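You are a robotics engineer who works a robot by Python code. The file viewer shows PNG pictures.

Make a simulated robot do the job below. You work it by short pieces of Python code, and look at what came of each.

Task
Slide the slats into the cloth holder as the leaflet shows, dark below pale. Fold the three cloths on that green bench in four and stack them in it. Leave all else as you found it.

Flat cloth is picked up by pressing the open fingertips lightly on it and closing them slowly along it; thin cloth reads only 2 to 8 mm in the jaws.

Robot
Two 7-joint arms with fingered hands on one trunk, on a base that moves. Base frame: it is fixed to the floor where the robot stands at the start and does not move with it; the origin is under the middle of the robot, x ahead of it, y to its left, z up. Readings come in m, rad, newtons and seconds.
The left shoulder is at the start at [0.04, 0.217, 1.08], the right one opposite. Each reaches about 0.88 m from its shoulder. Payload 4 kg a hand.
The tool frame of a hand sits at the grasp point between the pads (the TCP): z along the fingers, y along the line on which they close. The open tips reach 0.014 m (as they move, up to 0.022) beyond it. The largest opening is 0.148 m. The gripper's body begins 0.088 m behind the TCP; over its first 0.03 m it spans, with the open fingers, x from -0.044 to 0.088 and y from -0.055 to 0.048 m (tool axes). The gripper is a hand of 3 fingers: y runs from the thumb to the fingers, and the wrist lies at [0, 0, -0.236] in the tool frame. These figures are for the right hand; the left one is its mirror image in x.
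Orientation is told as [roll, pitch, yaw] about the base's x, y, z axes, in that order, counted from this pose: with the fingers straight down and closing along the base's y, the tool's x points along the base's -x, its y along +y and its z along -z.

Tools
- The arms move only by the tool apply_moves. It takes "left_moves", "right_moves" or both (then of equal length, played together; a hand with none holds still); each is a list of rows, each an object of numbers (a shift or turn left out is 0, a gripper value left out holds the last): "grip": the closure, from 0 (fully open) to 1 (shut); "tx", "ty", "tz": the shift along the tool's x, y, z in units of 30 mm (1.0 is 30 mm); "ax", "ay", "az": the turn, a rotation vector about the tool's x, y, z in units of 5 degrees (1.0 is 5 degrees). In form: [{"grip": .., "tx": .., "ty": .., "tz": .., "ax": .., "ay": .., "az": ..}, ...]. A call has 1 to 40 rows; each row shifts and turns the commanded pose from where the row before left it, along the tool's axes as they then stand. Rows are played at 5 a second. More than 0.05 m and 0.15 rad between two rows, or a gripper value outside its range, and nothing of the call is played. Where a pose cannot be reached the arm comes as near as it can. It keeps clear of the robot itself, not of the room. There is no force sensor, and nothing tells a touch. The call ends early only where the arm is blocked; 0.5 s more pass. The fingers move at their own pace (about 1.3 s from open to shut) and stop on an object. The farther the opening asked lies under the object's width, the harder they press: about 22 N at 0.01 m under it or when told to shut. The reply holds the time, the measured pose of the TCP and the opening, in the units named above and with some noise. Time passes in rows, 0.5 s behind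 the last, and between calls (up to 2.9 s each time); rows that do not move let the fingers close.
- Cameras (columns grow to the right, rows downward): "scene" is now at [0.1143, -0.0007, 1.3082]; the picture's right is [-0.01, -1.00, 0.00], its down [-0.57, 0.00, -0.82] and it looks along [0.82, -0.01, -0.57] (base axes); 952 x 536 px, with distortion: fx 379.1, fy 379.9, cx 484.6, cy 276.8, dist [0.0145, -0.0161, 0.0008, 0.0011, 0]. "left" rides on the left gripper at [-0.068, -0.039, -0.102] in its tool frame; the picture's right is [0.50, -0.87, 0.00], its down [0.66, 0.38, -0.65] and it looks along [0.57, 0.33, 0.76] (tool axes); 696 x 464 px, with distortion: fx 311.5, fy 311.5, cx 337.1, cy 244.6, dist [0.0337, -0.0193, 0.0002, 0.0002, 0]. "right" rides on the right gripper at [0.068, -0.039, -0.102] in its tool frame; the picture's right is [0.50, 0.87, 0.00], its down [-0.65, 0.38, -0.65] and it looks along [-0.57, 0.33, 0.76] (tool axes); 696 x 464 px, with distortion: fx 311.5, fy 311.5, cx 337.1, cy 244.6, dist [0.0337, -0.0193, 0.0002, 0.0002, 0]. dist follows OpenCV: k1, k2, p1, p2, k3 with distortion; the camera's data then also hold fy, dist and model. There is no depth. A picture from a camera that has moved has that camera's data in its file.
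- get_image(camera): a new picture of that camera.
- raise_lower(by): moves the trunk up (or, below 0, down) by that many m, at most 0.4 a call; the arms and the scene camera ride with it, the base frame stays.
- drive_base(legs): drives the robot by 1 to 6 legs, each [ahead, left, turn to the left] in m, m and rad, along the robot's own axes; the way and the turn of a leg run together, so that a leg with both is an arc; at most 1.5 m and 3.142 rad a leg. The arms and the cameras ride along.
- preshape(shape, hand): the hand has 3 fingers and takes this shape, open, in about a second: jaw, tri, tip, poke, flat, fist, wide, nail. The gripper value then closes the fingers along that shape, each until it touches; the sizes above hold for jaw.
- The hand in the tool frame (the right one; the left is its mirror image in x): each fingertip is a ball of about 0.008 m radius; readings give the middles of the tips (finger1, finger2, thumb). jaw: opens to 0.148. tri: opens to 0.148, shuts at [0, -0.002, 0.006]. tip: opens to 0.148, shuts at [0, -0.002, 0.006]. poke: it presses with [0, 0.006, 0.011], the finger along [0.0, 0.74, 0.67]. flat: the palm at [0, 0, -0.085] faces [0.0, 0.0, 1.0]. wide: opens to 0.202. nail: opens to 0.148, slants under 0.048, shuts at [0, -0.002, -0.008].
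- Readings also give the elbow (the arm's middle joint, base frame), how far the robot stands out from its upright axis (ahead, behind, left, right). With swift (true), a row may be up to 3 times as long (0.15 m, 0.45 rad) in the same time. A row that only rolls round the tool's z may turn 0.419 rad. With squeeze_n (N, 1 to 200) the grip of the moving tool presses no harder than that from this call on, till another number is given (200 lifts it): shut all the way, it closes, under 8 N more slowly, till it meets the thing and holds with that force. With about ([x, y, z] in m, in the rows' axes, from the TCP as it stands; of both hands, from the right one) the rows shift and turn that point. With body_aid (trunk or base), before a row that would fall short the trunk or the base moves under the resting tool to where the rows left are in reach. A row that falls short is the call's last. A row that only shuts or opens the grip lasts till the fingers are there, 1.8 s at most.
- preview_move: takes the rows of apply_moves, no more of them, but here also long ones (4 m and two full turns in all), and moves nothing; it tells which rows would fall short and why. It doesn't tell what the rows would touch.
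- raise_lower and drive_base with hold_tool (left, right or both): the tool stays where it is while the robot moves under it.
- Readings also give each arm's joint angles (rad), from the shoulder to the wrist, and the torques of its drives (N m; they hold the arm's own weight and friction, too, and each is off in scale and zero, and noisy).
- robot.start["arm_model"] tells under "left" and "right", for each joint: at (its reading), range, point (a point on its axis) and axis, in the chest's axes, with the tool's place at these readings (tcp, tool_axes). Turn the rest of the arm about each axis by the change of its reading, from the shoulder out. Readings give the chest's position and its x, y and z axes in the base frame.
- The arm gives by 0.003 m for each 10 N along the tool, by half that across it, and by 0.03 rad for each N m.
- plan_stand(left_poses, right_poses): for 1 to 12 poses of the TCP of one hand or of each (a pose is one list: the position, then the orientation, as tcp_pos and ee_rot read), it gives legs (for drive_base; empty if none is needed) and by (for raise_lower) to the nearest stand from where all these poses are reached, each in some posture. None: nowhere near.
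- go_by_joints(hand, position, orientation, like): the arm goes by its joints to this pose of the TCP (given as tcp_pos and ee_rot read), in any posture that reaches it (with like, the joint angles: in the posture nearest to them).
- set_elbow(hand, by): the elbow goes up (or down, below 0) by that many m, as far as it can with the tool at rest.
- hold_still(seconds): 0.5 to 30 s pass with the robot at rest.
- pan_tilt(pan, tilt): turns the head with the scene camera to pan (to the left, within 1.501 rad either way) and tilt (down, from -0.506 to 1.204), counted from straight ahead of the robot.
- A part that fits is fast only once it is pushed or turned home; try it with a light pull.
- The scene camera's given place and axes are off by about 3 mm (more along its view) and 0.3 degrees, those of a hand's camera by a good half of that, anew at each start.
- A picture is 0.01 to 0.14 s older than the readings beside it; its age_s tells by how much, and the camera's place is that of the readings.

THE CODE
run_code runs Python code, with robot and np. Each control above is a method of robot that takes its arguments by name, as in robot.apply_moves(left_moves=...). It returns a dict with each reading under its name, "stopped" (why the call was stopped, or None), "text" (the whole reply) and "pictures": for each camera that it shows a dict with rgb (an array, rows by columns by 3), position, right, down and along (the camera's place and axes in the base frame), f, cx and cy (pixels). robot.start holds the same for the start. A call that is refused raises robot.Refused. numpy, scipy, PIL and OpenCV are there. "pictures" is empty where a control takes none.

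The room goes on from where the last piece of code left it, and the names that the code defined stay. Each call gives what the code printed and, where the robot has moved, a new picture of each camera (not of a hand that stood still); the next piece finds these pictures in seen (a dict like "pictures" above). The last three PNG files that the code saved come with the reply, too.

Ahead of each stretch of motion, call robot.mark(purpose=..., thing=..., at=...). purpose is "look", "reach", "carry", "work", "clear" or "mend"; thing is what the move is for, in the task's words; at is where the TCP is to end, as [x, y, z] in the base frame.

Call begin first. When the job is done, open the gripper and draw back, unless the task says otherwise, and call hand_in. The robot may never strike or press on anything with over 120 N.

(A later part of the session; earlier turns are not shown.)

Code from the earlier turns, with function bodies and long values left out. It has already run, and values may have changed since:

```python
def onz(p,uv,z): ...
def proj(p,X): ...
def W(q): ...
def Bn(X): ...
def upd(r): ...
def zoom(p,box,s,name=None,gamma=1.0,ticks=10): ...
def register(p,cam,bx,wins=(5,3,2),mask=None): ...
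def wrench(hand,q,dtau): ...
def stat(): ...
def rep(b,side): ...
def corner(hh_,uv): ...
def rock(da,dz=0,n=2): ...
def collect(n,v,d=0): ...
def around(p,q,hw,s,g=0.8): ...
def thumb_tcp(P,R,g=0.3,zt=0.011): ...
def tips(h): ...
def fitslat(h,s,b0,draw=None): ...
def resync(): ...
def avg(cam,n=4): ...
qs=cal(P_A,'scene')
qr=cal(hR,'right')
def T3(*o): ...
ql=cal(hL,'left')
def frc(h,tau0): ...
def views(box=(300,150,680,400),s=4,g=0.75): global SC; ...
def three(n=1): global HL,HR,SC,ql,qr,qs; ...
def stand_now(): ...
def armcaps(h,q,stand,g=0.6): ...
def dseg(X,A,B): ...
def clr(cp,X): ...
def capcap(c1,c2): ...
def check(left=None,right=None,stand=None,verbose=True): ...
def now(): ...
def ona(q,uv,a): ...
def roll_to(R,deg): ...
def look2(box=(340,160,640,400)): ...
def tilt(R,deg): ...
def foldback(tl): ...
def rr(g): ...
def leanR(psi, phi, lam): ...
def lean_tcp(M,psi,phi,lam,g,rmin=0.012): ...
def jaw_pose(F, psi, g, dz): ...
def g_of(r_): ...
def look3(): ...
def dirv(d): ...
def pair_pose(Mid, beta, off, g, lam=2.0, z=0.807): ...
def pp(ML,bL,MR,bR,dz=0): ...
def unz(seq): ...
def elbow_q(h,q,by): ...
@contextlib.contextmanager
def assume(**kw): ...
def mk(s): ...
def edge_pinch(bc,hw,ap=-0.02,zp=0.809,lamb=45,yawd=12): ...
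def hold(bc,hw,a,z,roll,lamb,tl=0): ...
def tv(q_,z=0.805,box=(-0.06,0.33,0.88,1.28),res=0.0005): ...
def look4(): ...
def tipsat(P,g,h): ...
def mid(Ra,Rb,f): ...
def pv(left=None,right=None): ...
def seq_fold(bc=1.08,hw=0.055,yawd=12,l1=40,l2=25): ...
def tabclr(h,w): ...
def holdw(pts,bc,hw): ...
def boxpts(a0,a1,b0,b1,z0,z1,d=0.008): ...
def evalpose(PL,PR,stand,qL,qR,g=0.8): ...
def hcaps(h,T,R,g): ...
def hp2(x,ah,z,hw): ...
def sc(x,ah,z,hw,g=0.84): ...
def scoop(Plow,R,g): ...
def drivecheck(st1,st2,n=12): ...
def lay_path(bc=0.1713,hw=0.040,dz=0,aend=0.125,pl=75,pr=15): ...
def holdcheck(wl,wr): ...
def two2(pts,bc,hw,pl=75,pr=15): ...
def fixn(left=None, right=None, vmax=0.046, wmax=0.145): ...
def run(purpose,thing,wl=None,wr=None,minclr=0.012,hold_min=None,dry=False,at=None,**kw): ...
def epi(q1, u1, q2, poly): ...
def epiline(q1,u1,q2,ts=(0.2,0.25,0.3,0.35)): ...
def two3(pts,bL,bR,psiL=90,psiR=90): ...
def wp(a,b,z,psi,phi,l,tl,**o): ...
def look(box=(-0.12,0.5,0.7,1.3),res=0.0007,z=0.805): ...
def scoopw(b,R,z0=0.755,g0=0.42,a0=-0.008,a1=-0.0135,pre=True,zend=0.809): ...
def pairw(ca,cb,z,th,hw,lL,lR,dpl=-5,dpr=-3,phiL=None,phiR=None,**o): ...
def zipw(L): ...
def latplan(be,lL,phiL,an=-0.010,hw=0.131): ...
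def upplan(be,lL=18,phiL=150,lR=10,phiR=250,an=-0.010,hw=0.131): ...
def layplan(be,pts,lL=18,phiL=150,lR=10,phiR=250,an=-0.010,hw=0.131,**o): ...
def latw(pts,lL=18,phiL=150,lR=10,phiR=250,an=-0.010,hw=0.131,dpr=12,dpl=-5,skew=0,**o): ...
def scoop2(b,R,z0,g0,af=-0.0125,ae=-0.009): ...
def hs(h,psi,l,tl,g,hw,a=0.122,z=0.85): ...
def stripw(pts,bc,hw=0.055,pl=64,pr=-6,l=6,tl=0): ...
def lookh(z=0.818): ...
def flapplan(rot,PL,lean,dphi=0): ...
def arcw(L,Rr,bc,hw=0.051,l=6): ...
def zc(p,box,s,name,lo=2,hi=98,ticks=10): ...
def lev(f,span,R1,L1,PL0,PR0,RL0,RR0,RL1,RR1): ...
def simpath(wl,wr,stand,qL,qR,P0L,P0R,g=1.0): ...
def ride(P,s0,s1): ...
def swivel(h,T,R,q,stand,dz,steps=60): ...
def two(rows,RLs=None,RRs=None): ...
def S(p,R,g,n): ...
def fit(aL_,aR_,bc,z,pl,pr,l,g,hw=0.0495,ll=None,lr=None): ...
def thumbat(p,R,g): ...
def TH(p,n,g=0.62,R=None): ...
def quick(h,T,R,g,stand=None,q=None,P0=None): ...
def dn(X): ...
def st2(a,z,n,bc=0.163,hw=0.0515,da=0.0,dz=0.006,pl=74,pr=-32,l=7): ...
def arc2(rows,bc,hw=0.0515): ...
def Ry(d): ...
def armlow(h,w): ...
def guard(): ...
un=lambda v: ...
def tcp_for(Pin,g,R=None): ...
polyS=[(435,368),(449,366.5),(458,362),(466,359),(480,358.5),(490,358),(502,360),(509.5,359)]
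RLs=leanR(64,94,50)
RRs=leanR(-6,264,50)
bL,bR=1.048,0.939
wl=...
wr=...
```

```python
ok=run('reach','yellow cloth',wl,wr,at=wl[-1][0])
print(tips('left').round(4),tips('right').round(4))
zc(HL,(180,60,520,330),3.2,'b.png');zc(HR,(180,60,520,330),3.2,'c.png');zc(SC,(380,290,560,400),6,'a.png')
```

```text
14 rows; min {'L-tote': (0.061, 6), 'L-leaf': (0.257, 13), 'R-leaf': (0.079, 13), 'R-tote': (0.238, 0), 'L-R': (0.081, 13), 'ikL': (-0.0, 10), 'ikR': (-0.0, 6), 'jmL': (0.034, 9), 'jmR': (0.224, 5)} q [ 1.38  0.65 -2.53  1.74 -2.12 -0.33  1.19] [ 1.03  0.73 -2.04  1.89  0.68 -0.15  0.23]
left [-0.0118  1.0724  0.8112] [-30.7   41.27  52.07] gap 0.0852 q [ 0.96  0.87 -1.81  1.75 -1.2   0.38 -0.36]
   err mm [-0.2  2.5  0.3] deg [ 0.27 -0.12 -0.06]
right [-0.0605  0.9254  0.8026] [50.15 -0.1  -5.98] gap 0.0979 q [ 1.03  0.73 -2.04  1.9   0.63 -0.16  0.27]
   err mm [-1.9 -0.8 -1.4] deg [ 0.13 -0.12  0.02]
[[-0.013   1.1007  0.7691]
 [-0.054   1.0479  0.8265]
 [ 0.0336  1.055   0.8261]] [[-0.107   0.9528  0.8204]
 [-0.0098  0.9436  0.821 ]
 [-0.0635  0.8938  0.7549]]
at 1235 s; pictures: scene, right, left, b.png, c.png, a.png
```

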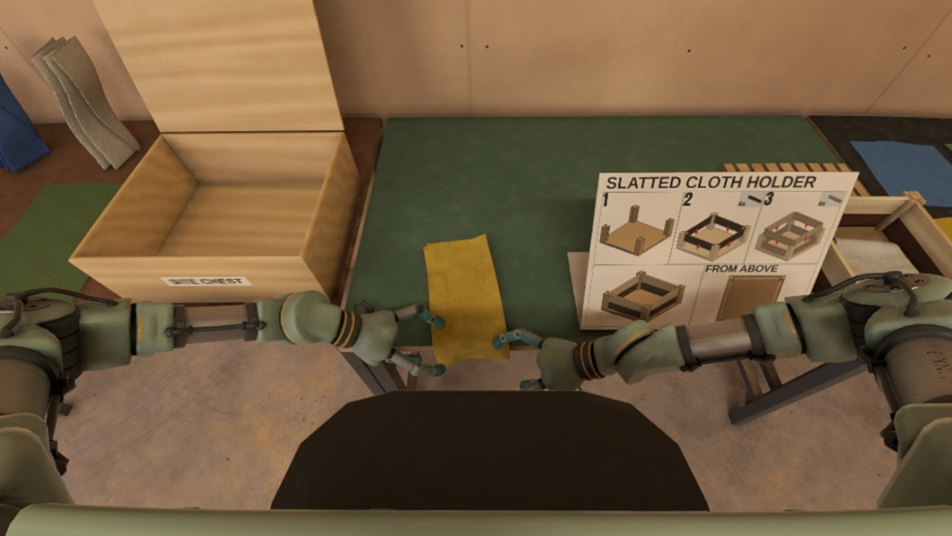

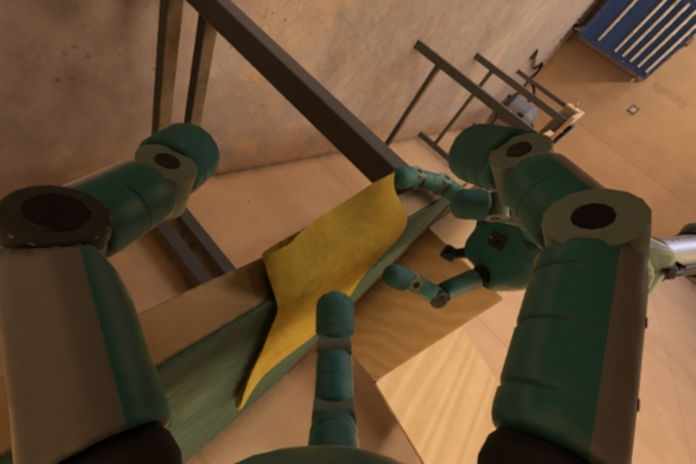

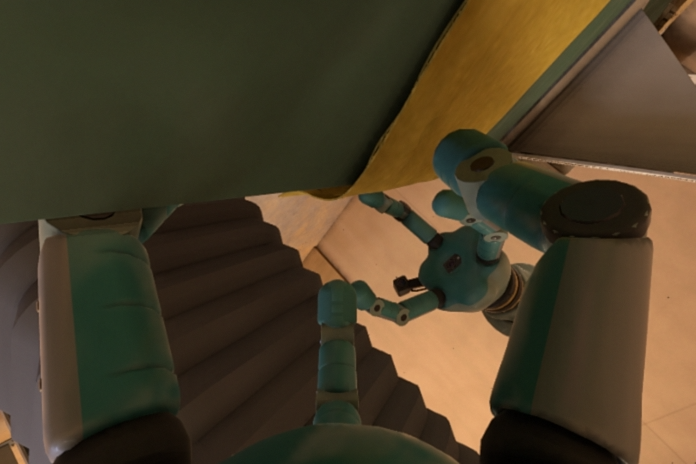

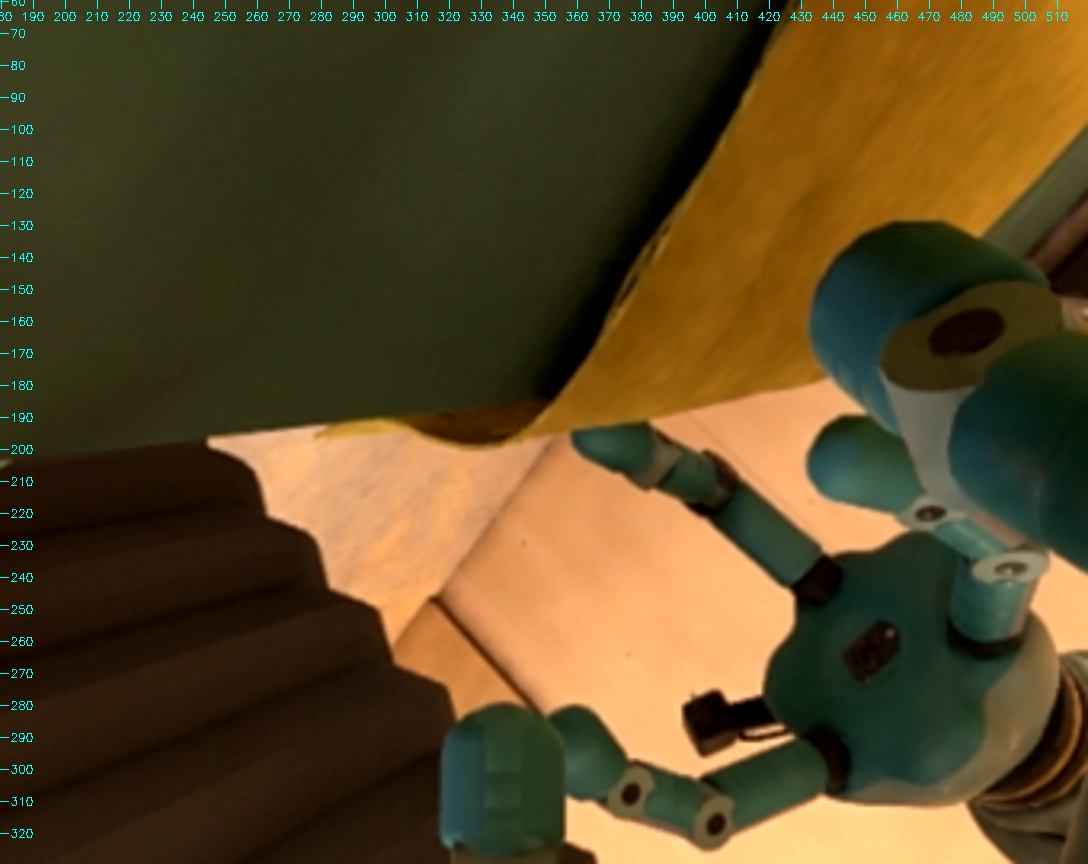

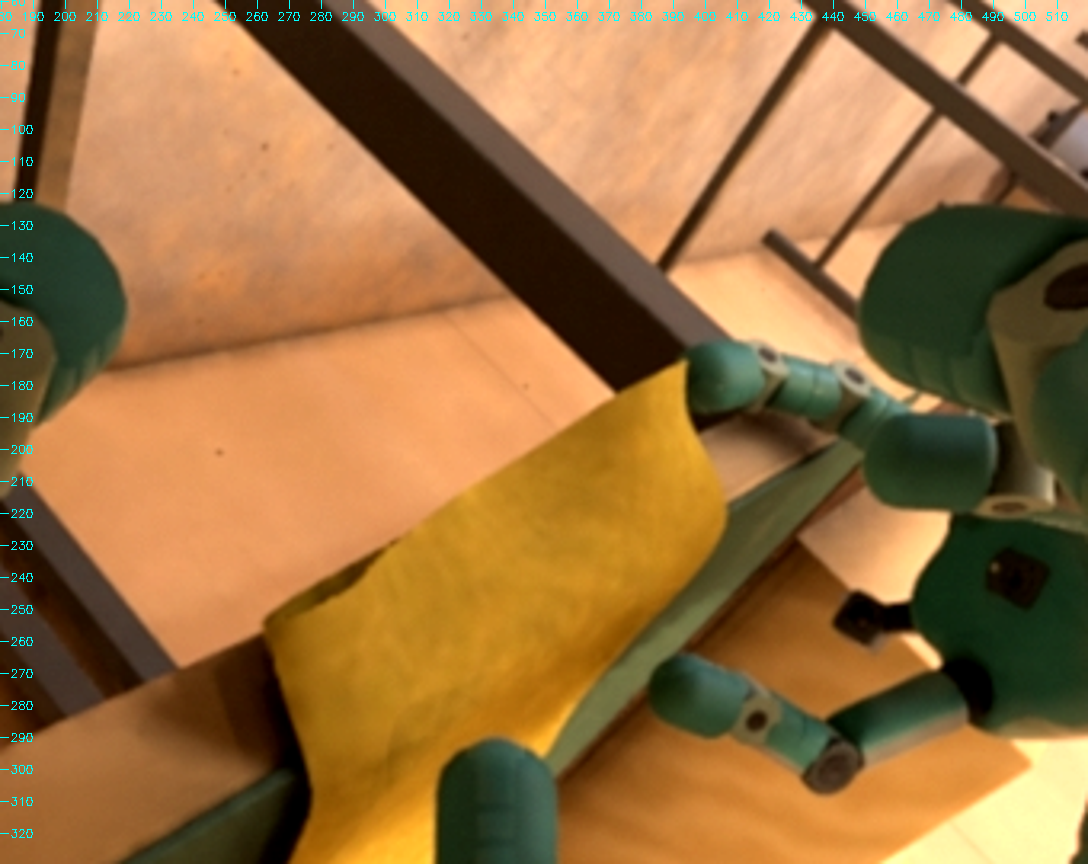

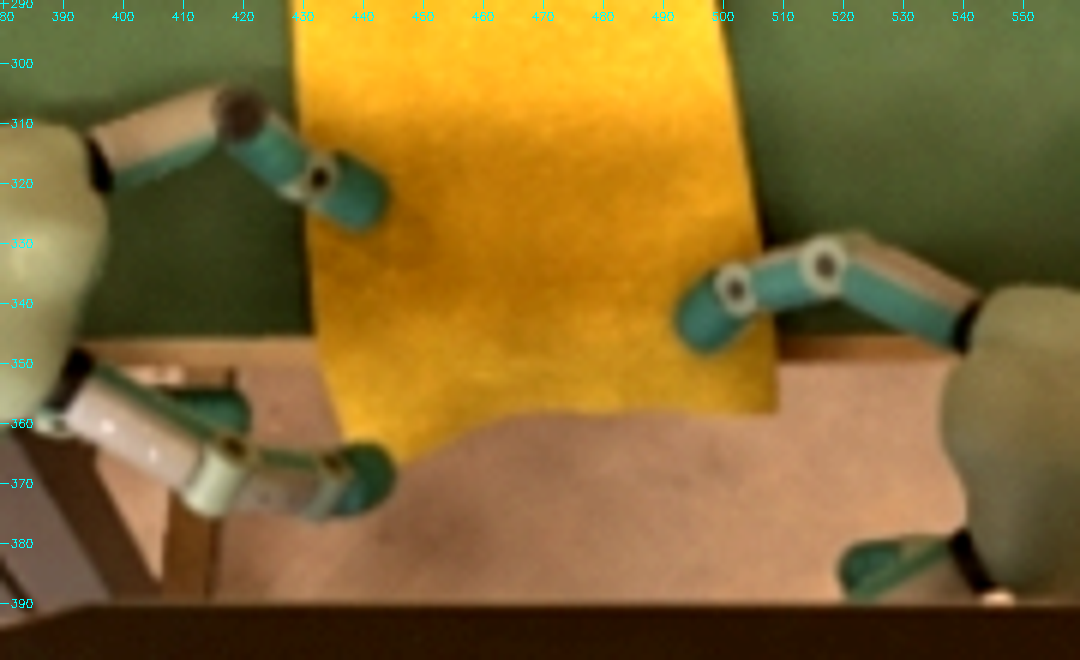

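```python
three(5)
zoom(HL,(270,110,410,215),8,'b.png',gamma=0.55);zoom(HR,(250,155,430,310),6,'c.png',gamma=0.7)
print(T3((ql,(278,196)),(qr,(394,172))))
polyS=[(435,368),(449,366.5),(458,362),(466,359),(480,358.5),(490,358),(502,360),(509.5,359)]
for u in [(394,172),(370,184),(345,200),(320,217),(300,231),(293,241),(275,250),(262,255)]:
    X,d=epi(qr,u,qs,polyS);print(u,X,d)
```

```text
(array([-0.0355,  1.0555,  0.7693]), [array([-0.9,  1.3]), array([-0.9,  0.6])])
(394, 172) [-0.0345  1.0596  0.7683] 0.0
(370, 184) [-0.0282  1.0305  0.7676] 0.0
(345, 200) [-0.0175  1.008   0.7667] 0.0
(320, 217) [-0.0172  0.9753  0.7718] 0.1
(300, 231) [-0.0193  0.9514  0.7765] 0.0
(293, 241) [-0.0239  0.9379  0.7827] 0.1
(275, 250) [-0.0238  0.925   0.7831] 0.1
(262, 255) [-0.0212  0.9189  0.7815] 0.7
at 1235 s; pictures: b.png, c.png
```

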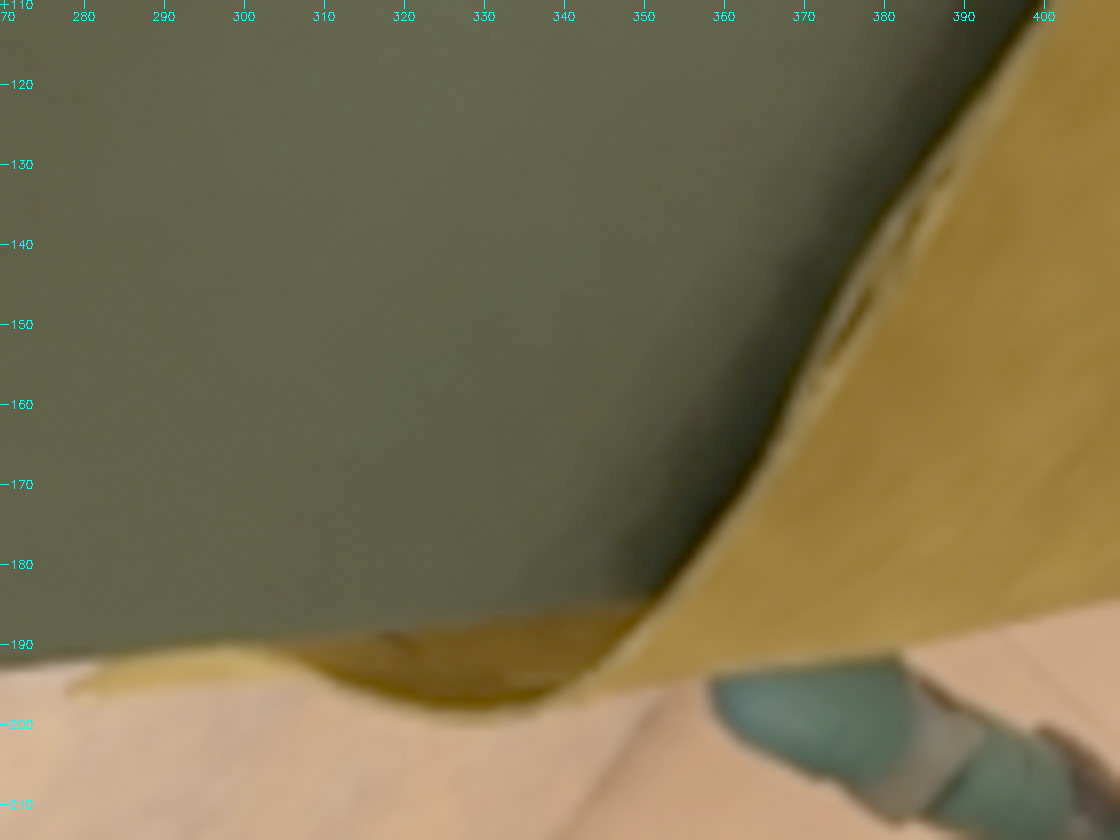

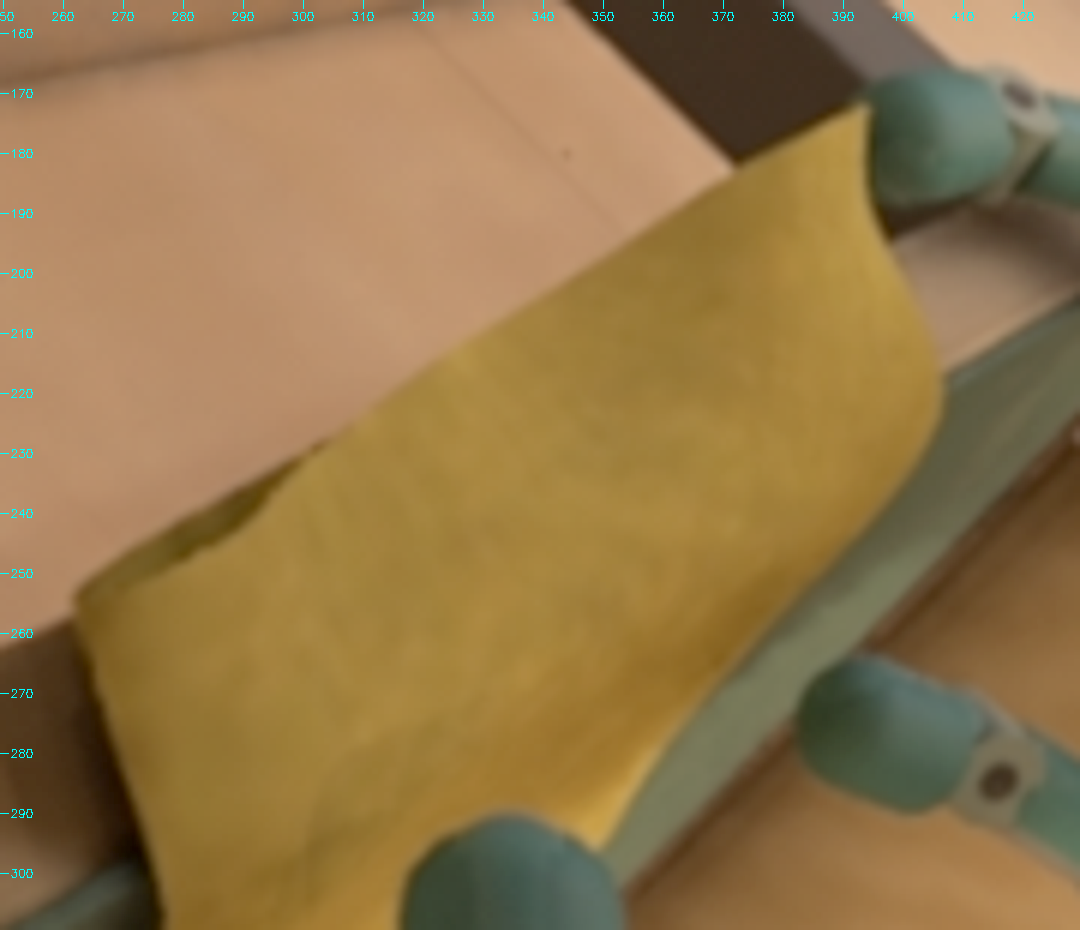

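```python
bL=1.047
wl=[S((-0.0095,1.085,0.762),RLs,0.40,1),S((-0.009,bL,0.762),RLs,0.42,3),S((-0.0125,bL,0.777),RLs,0.51,2),S((-0.0145,bL,0.798),RLs,0.72,3),S((-0.0145,bL,0.810),RLs,1.0,3),(None,None,dict(n=2))]
fixn(wl,None);print(tabclr('left',wl))
ok=run('reach','yellow cloth',wl,None,minclr=0.004)
print(tips('left').round(4))
zoom(HL,(230,120,450,300),5,'b.png',gamma=0.7);zoom(HR,(230,130,470,330),4.5,'c.png',gamma=0.7);zc(SC,(380,290,560,400),6,'a.png')
```

```text
[0.001 0.001 0.001 0.001 0.003 0.005 0.005 0.006 0.007 0.007 0.007 0.009 0.009 0.009]
14 rows; min {'L-tote': (0.064, 0), 'L-leaf': (0.206, 3), 'R-leaf': (0.081, 0), 'R-tote': (0.346, 0), 'L-R': (0.043, 3), 'ikL': (-0.0, 5), 'ikR': (0.0, 0), 'jmL': (0.607, 8), 'jmR': (0.529, 0)} q [ 1.04  0.82 -1.9   1.78 -1.25  0.3  -0.2 ] [ 1.03  0.73 -2.04  1.9   0.63 -0.16  0.27]
left [-0.0141  1.0485  0.8171] [-30.58  41.45  52.28] gap 0.0031 q [ 1.04  0.82 -1.91  1.79 -1.26  0.29 -0.18]
   err mm [ 0.3  2.1 -2.9] deg [0.18 0.06 0.07]
[[-0.014   1.0517  0.8048]
 [-0.0245  1.0395  0.8166]
 [-0.0056  1.042   0.8168]]
at 1240 s; pictures: scene, left, b.png, c.png, a.png
```

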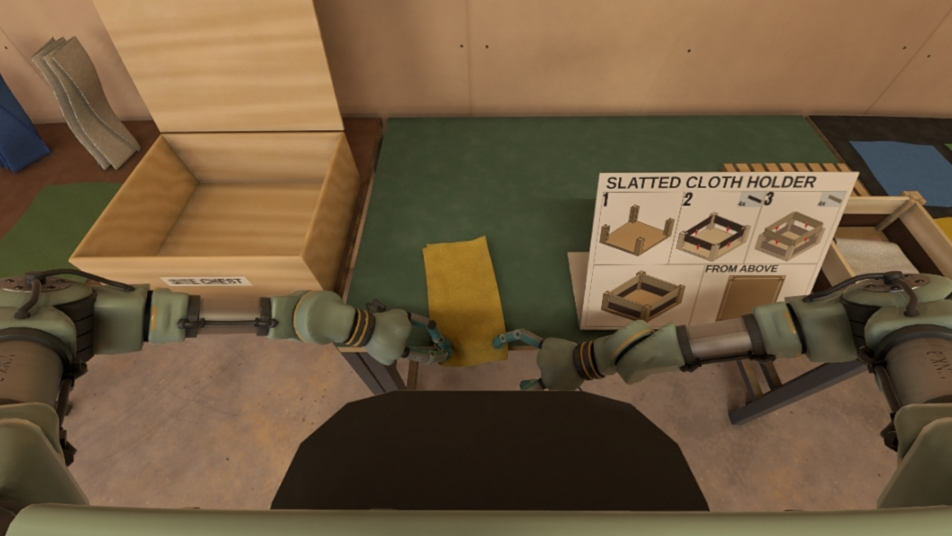

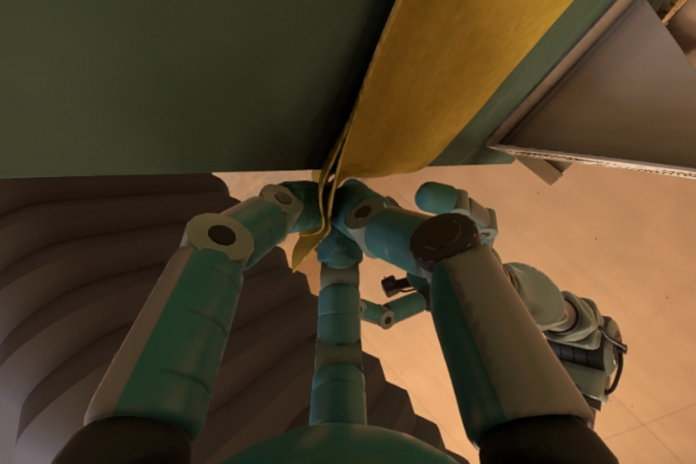

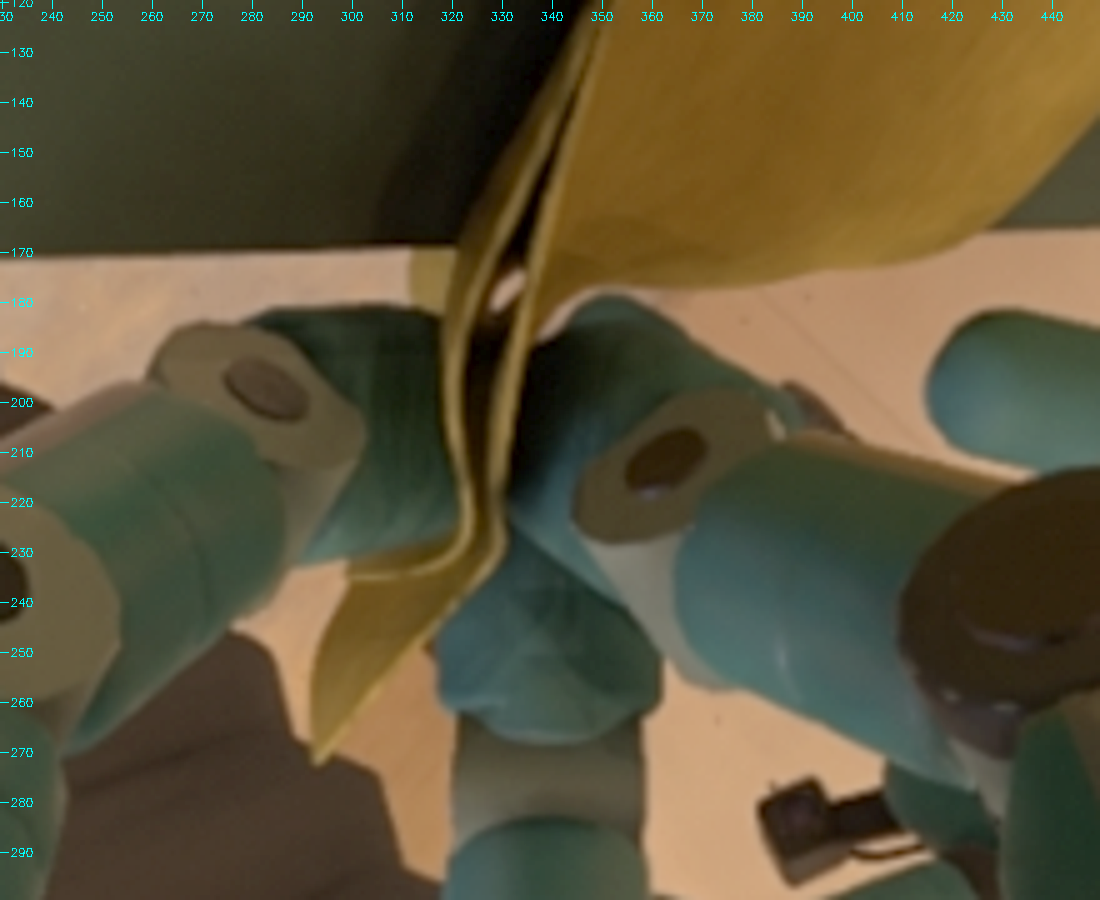

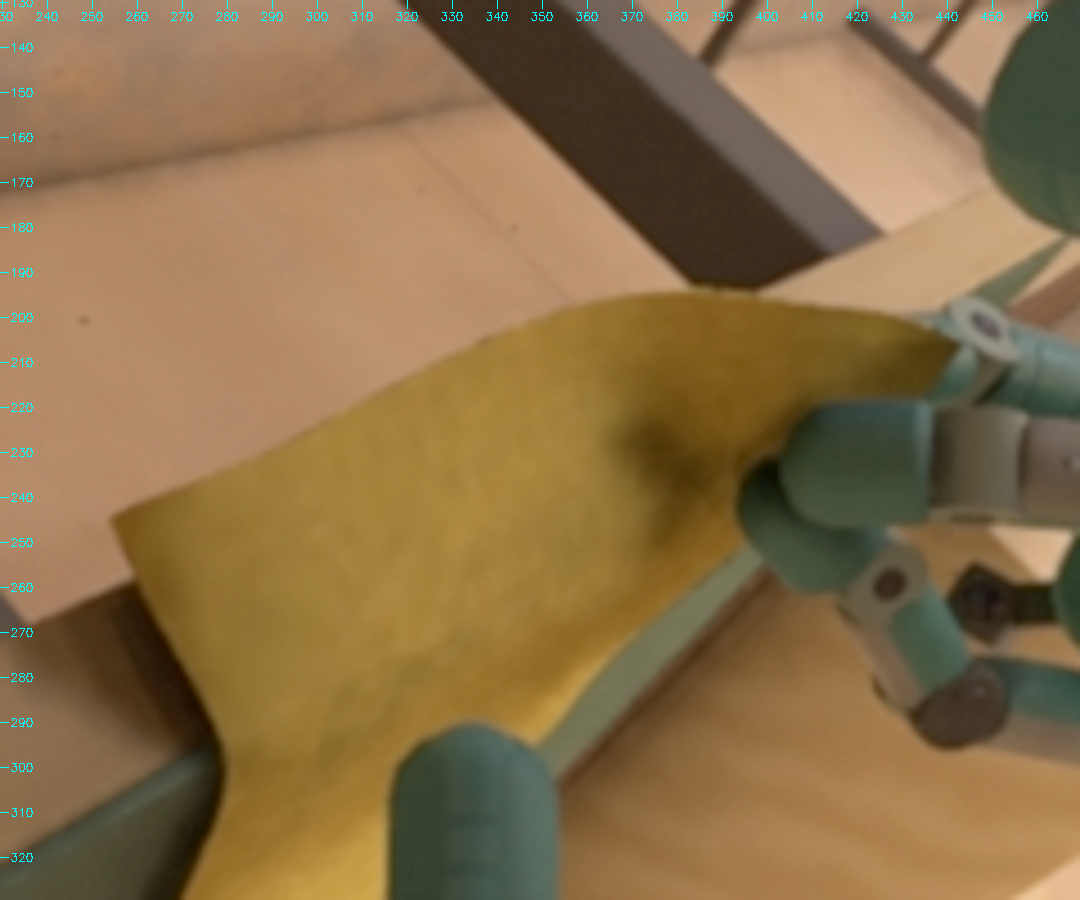

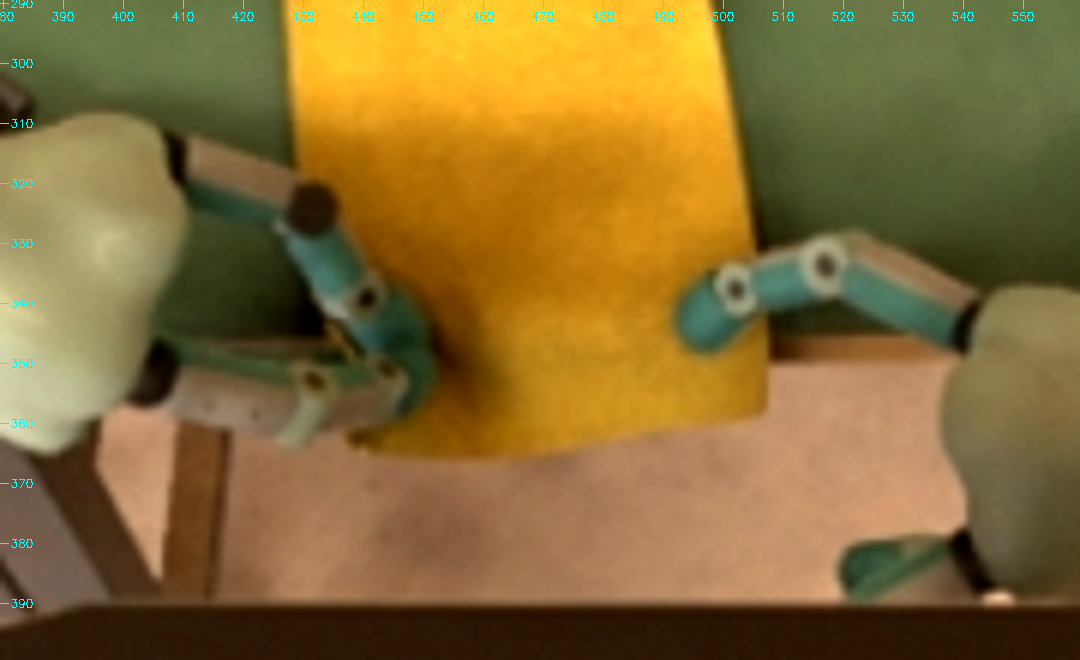

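```python
K,e=T3((qr,(254,245)),(qs,(507.5,358)));print(K,e)
polyS=[(440,364),(455,366),(470,365.5),(485,362),(507.5,358)]
for u in [(280,235),(310,220),(340,204)]: print(u,epi(qr,u,qs,polyS))
bR=round(float(K[1])+0.019,4);print(bR)
wr=[S((-0.0085,bR-0.040,0.757),RRs,0.33,3),S((-0.0085,bR,0.757),RRs,0.33,3),S((-0.0125,bR,0.775),RRs,0.47,2),S((-0.0135,bR,0.798),RRs,0.68,3),S((-0.0135,bR,0.811),RRs,1.0,3),(None,None,dict(n=2))]
fixn(None,wr);print(tabclr('right',wr))
run('reach','yellow cloth',None,wr,minclr=0.004,dry=True)
```

```text
[-0.0163  0.9228  0.772 ] [array([ 0.2, -0.3]), array([ 0.1, -0.1])]
(280, 235) (array([-0.0201,  0.9371,  0.7745]), np.float64(0.2))
(310, 220) (array([-0.0243,  0.9584,  0.775 ]), np.float64(0.2))
(340, 204) (array([-0.03  ,  0.9829,  0.7754]), np.float64(0.1))
0.9418
[0.013 0.014 0.001 0.001 0.001 0.001 0.003 0.005 0.005 0.005 0.006 0.006 0.007 0.009 0.009 0.009]
16 rows; min {'L-tote': (0.077, 0), 'L-leaf': (0.25, 0), 'R-leaf': (0.041, 2), 'R-tote': (0.285, 5), 'L-R': (0.025, 5), 'ikL': (0.0, 0), 'ikR': (-0.0, 6), 'jmL': (0.653, 0), 'jmR': (0.355, 2)} q [ 1.04  0.82 -1.91  1.79 -1.26  0.29 -0.18] [ 1.2   0.62 -2.16  1.81  0.72 -0.06  0.3 ]
dry ok
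at 1240 s; pictures: scene
```

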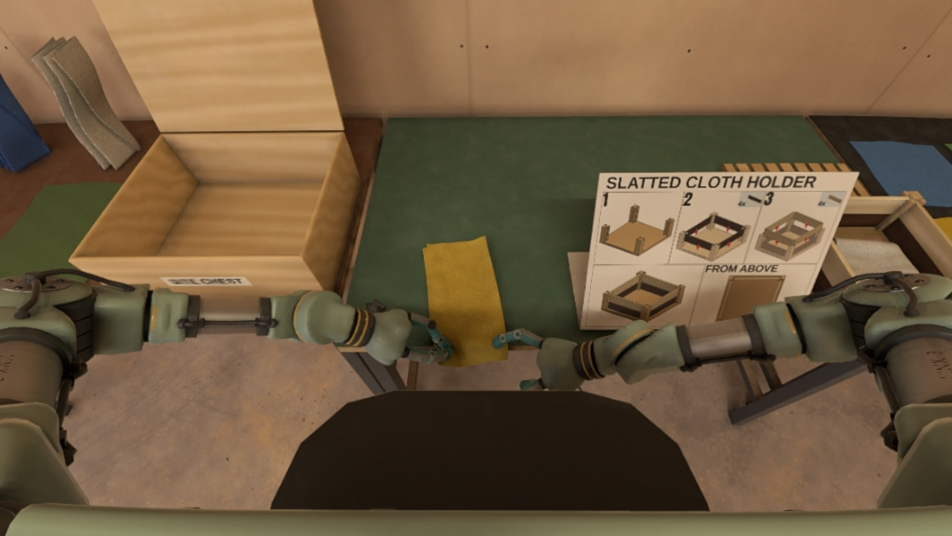

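```python
wr=[S((-0.0085,bR-0.040,0.757),RRs,0.34,3),S((-0.008,0.951,0.757),RRs,0.35,3),S((-0.008,0.951,0.766),RRs,0.41,1),S((-0.0118,0.949,0.778),RRs,0.49,2),S((-0.013,0.943,0.798),RRs,0.69,3),S((-0.0135,0.942,0.811),RRs,1.0,3),(None,None,dict(n=2))]
ok=run('reach','yellow cloth',None,wr,minclr=0.004)
print(tips('right').round(4))
zoom(HL,(230,120,450,300),5,'b.png',gamma=0.7);zoom(HR,(230,120,450,300),5,'c.png',gamma=0.7);zc(SC,(380,290,560,400),6,'a.png')
```

```text
17 rows; min {'L-tote': (0.077, 0), 'L-leaf': (0.25, 0), 'R-leaf': (0.041, 2), 'R-tote': (0.277, 5), 'L-R': (0.018, 5), 'ikL': (0.0, 0), 'ikR': (-0.0, 11), 'jmL': (0.653, 0), 'jmR': (0.354, 2)} q [ 1.04  0.82 -1.91  1.79 -1.26  0.29 -0.18] [ 1.2   0.62 -2.16  1.81  0.72 -0.06  0.29]
right [-0.0136  0.942   0.8211] [50.2  -0.11 -5.95] gap 0.0 q [ 1.19  0.64 -2.14  1.83  0.7  -0.07  0.3 ]
   err mm [-0.2 -0.6  0.1] deg [ 0.19 -0.13  0.05]
[[-0.0197  0.9525  0.8199]
 [-0.004   0.9511  0.8214]
 [-0.0135  0.9424  0.8085]]
at 1245 s; pictures: scene, right, b.png, c.png, a.png
```

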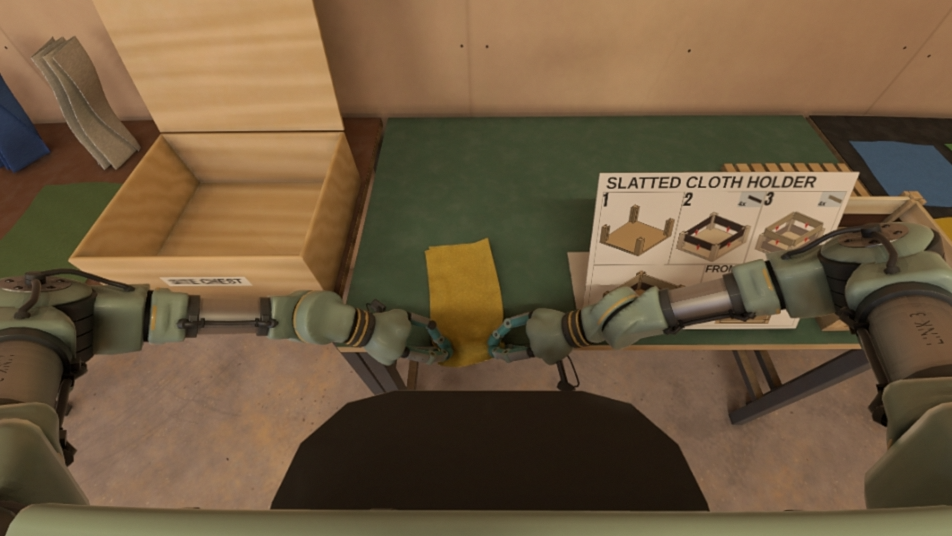

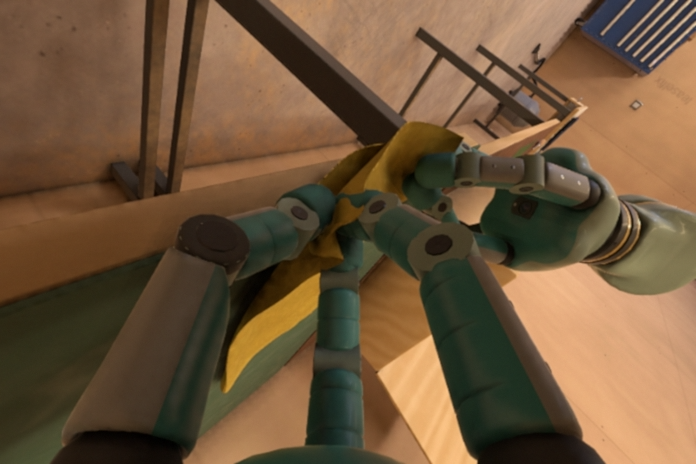

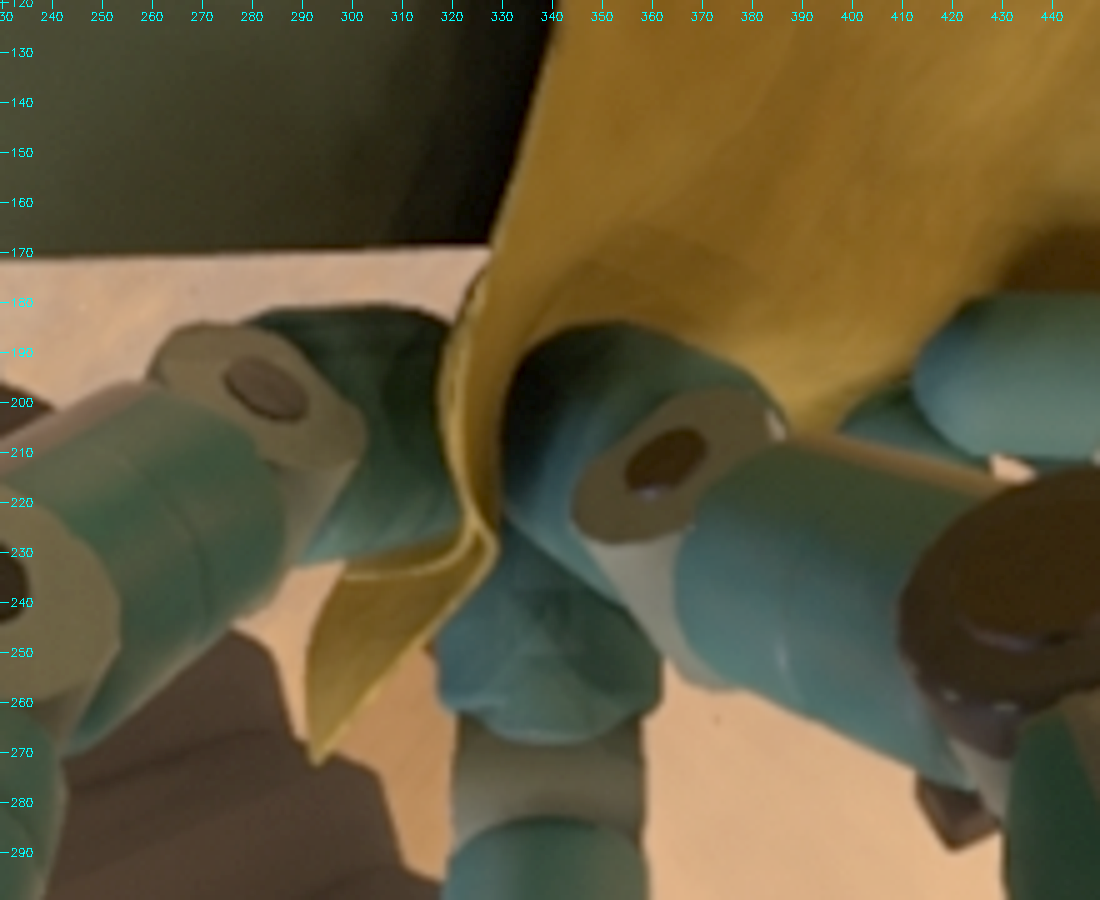

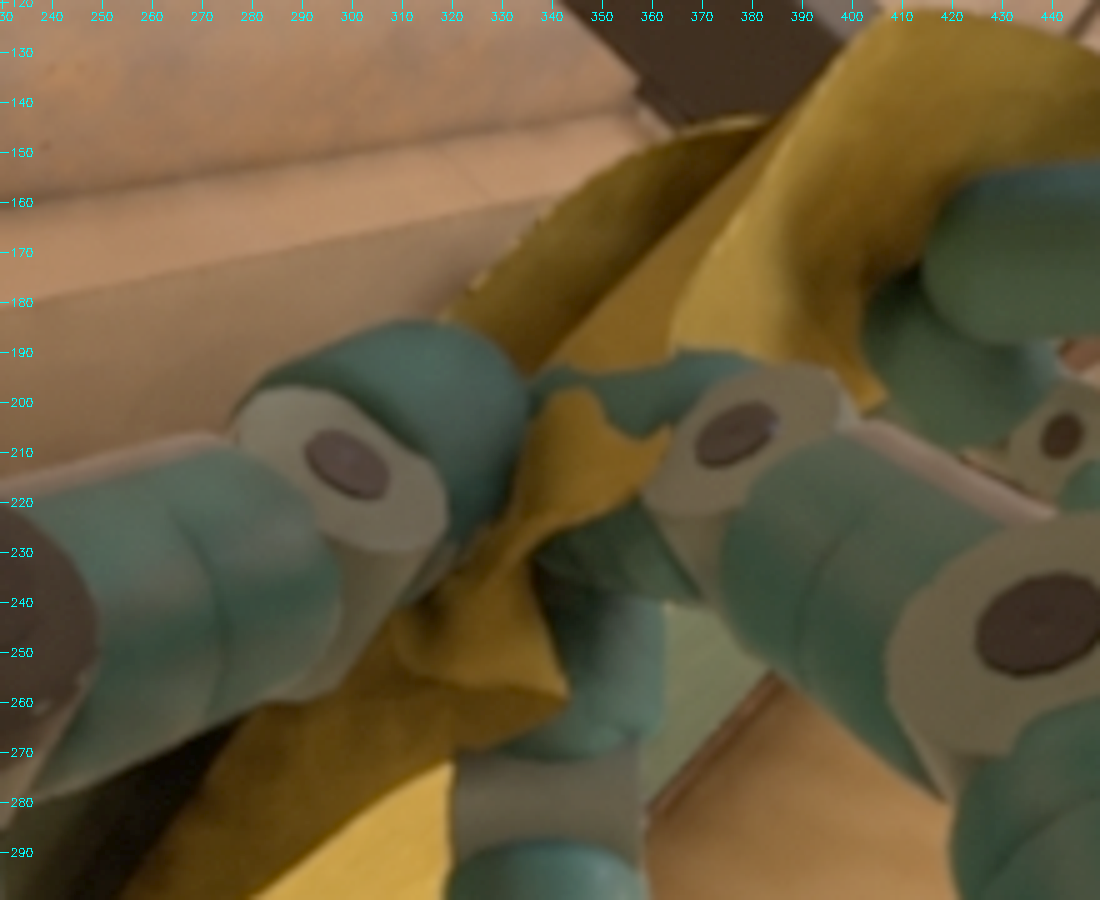

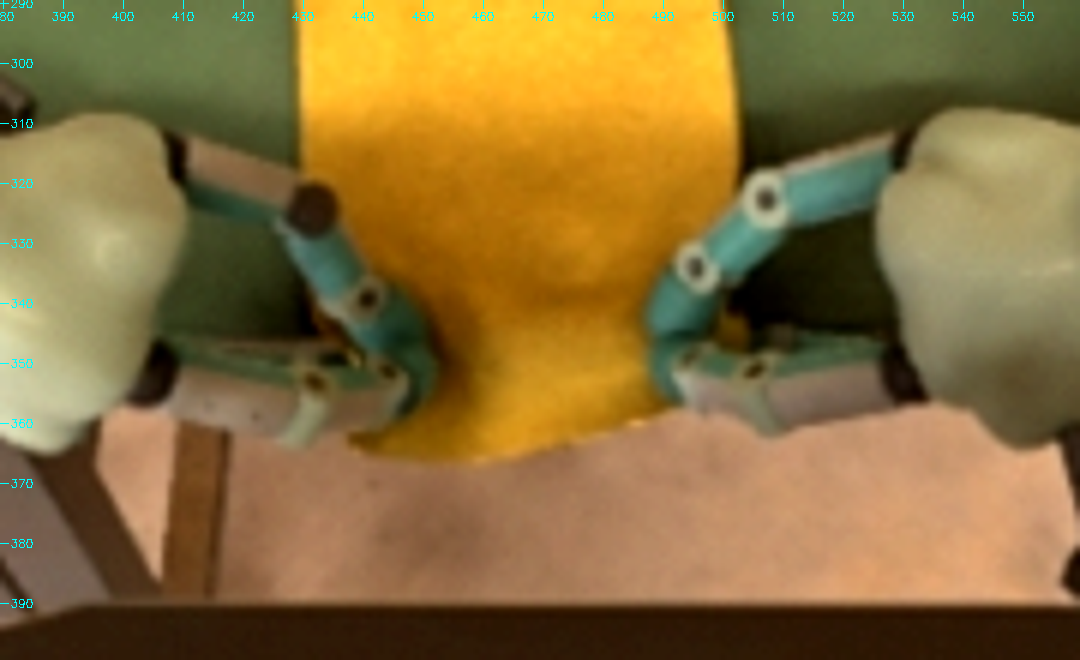

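```python
bc=0.995
wl,wr=stripw([(-0.008,0.86,dict(l=44,hw=0.0535,n=3)),(0.03,0.95,dict(l=28,hw=0.0525,n=4,bc=1.0)),(0.075,1.05,dict(l=14,n=4,bc=1.003)),(0.075,1.13,dict(l=8,n=3,bc=1.0)),(0.01,1.225,dict(bc=0.975,n=4))],bc,hw=0.0505,l=8)
ok=run('carry','yellow cloth',wl,wr,minclr=0.004)
if ok: upd(robot.hold_still(seconds=0.8));three(3)
zoom(HL,(130,0,520,330),2.8,'b.png',gamma=0.7);zoom(HR,(150,0,540,330),2.8,'c.png',gamma=0.7)
```

```text
18 rows; min {'L-tote': (0.078, 0), 'L-leaf': (0.25, 0), 'R-leaf': (0.064, 0), 'R-tote': (0.322, 8), 'L-R': (0.022, 14), 'ikL': (-0.0, 4), 'ikR': (-0.0, 7), 'jmL': (0.202, 5), 'jmR': (0.071, 5)} q [ 2.43  0.39 -2.14  1.92 -1.15  1.29  0.33] [ 2.47  0.3  -2.2   1.88  2.77 -1.21 -0.04]
left [0.0111 1.0222 1.224 ] [-3.73  7.14 63.57] gap 0.0 q [ 2.35  0.43 -2.01  1.93 -1.28  1.39  0.39]
   err mm [ 1.1 -3.3 -1. ] deg [-0.05  0.07 -0.2 ]
right [0.0078 0.9239 1.2279] [ 8.43  0.7  -5.65] gap 0.0 q [ 2.36  0.38 -2.01  1.9   2.68 -1.36  0.15]
   err mm [-2.2 -0.6  2.9] deg [0.46 0.1  0.3 ]
at 1253 s; pictures: scene, right, left, b.png, c.png
```

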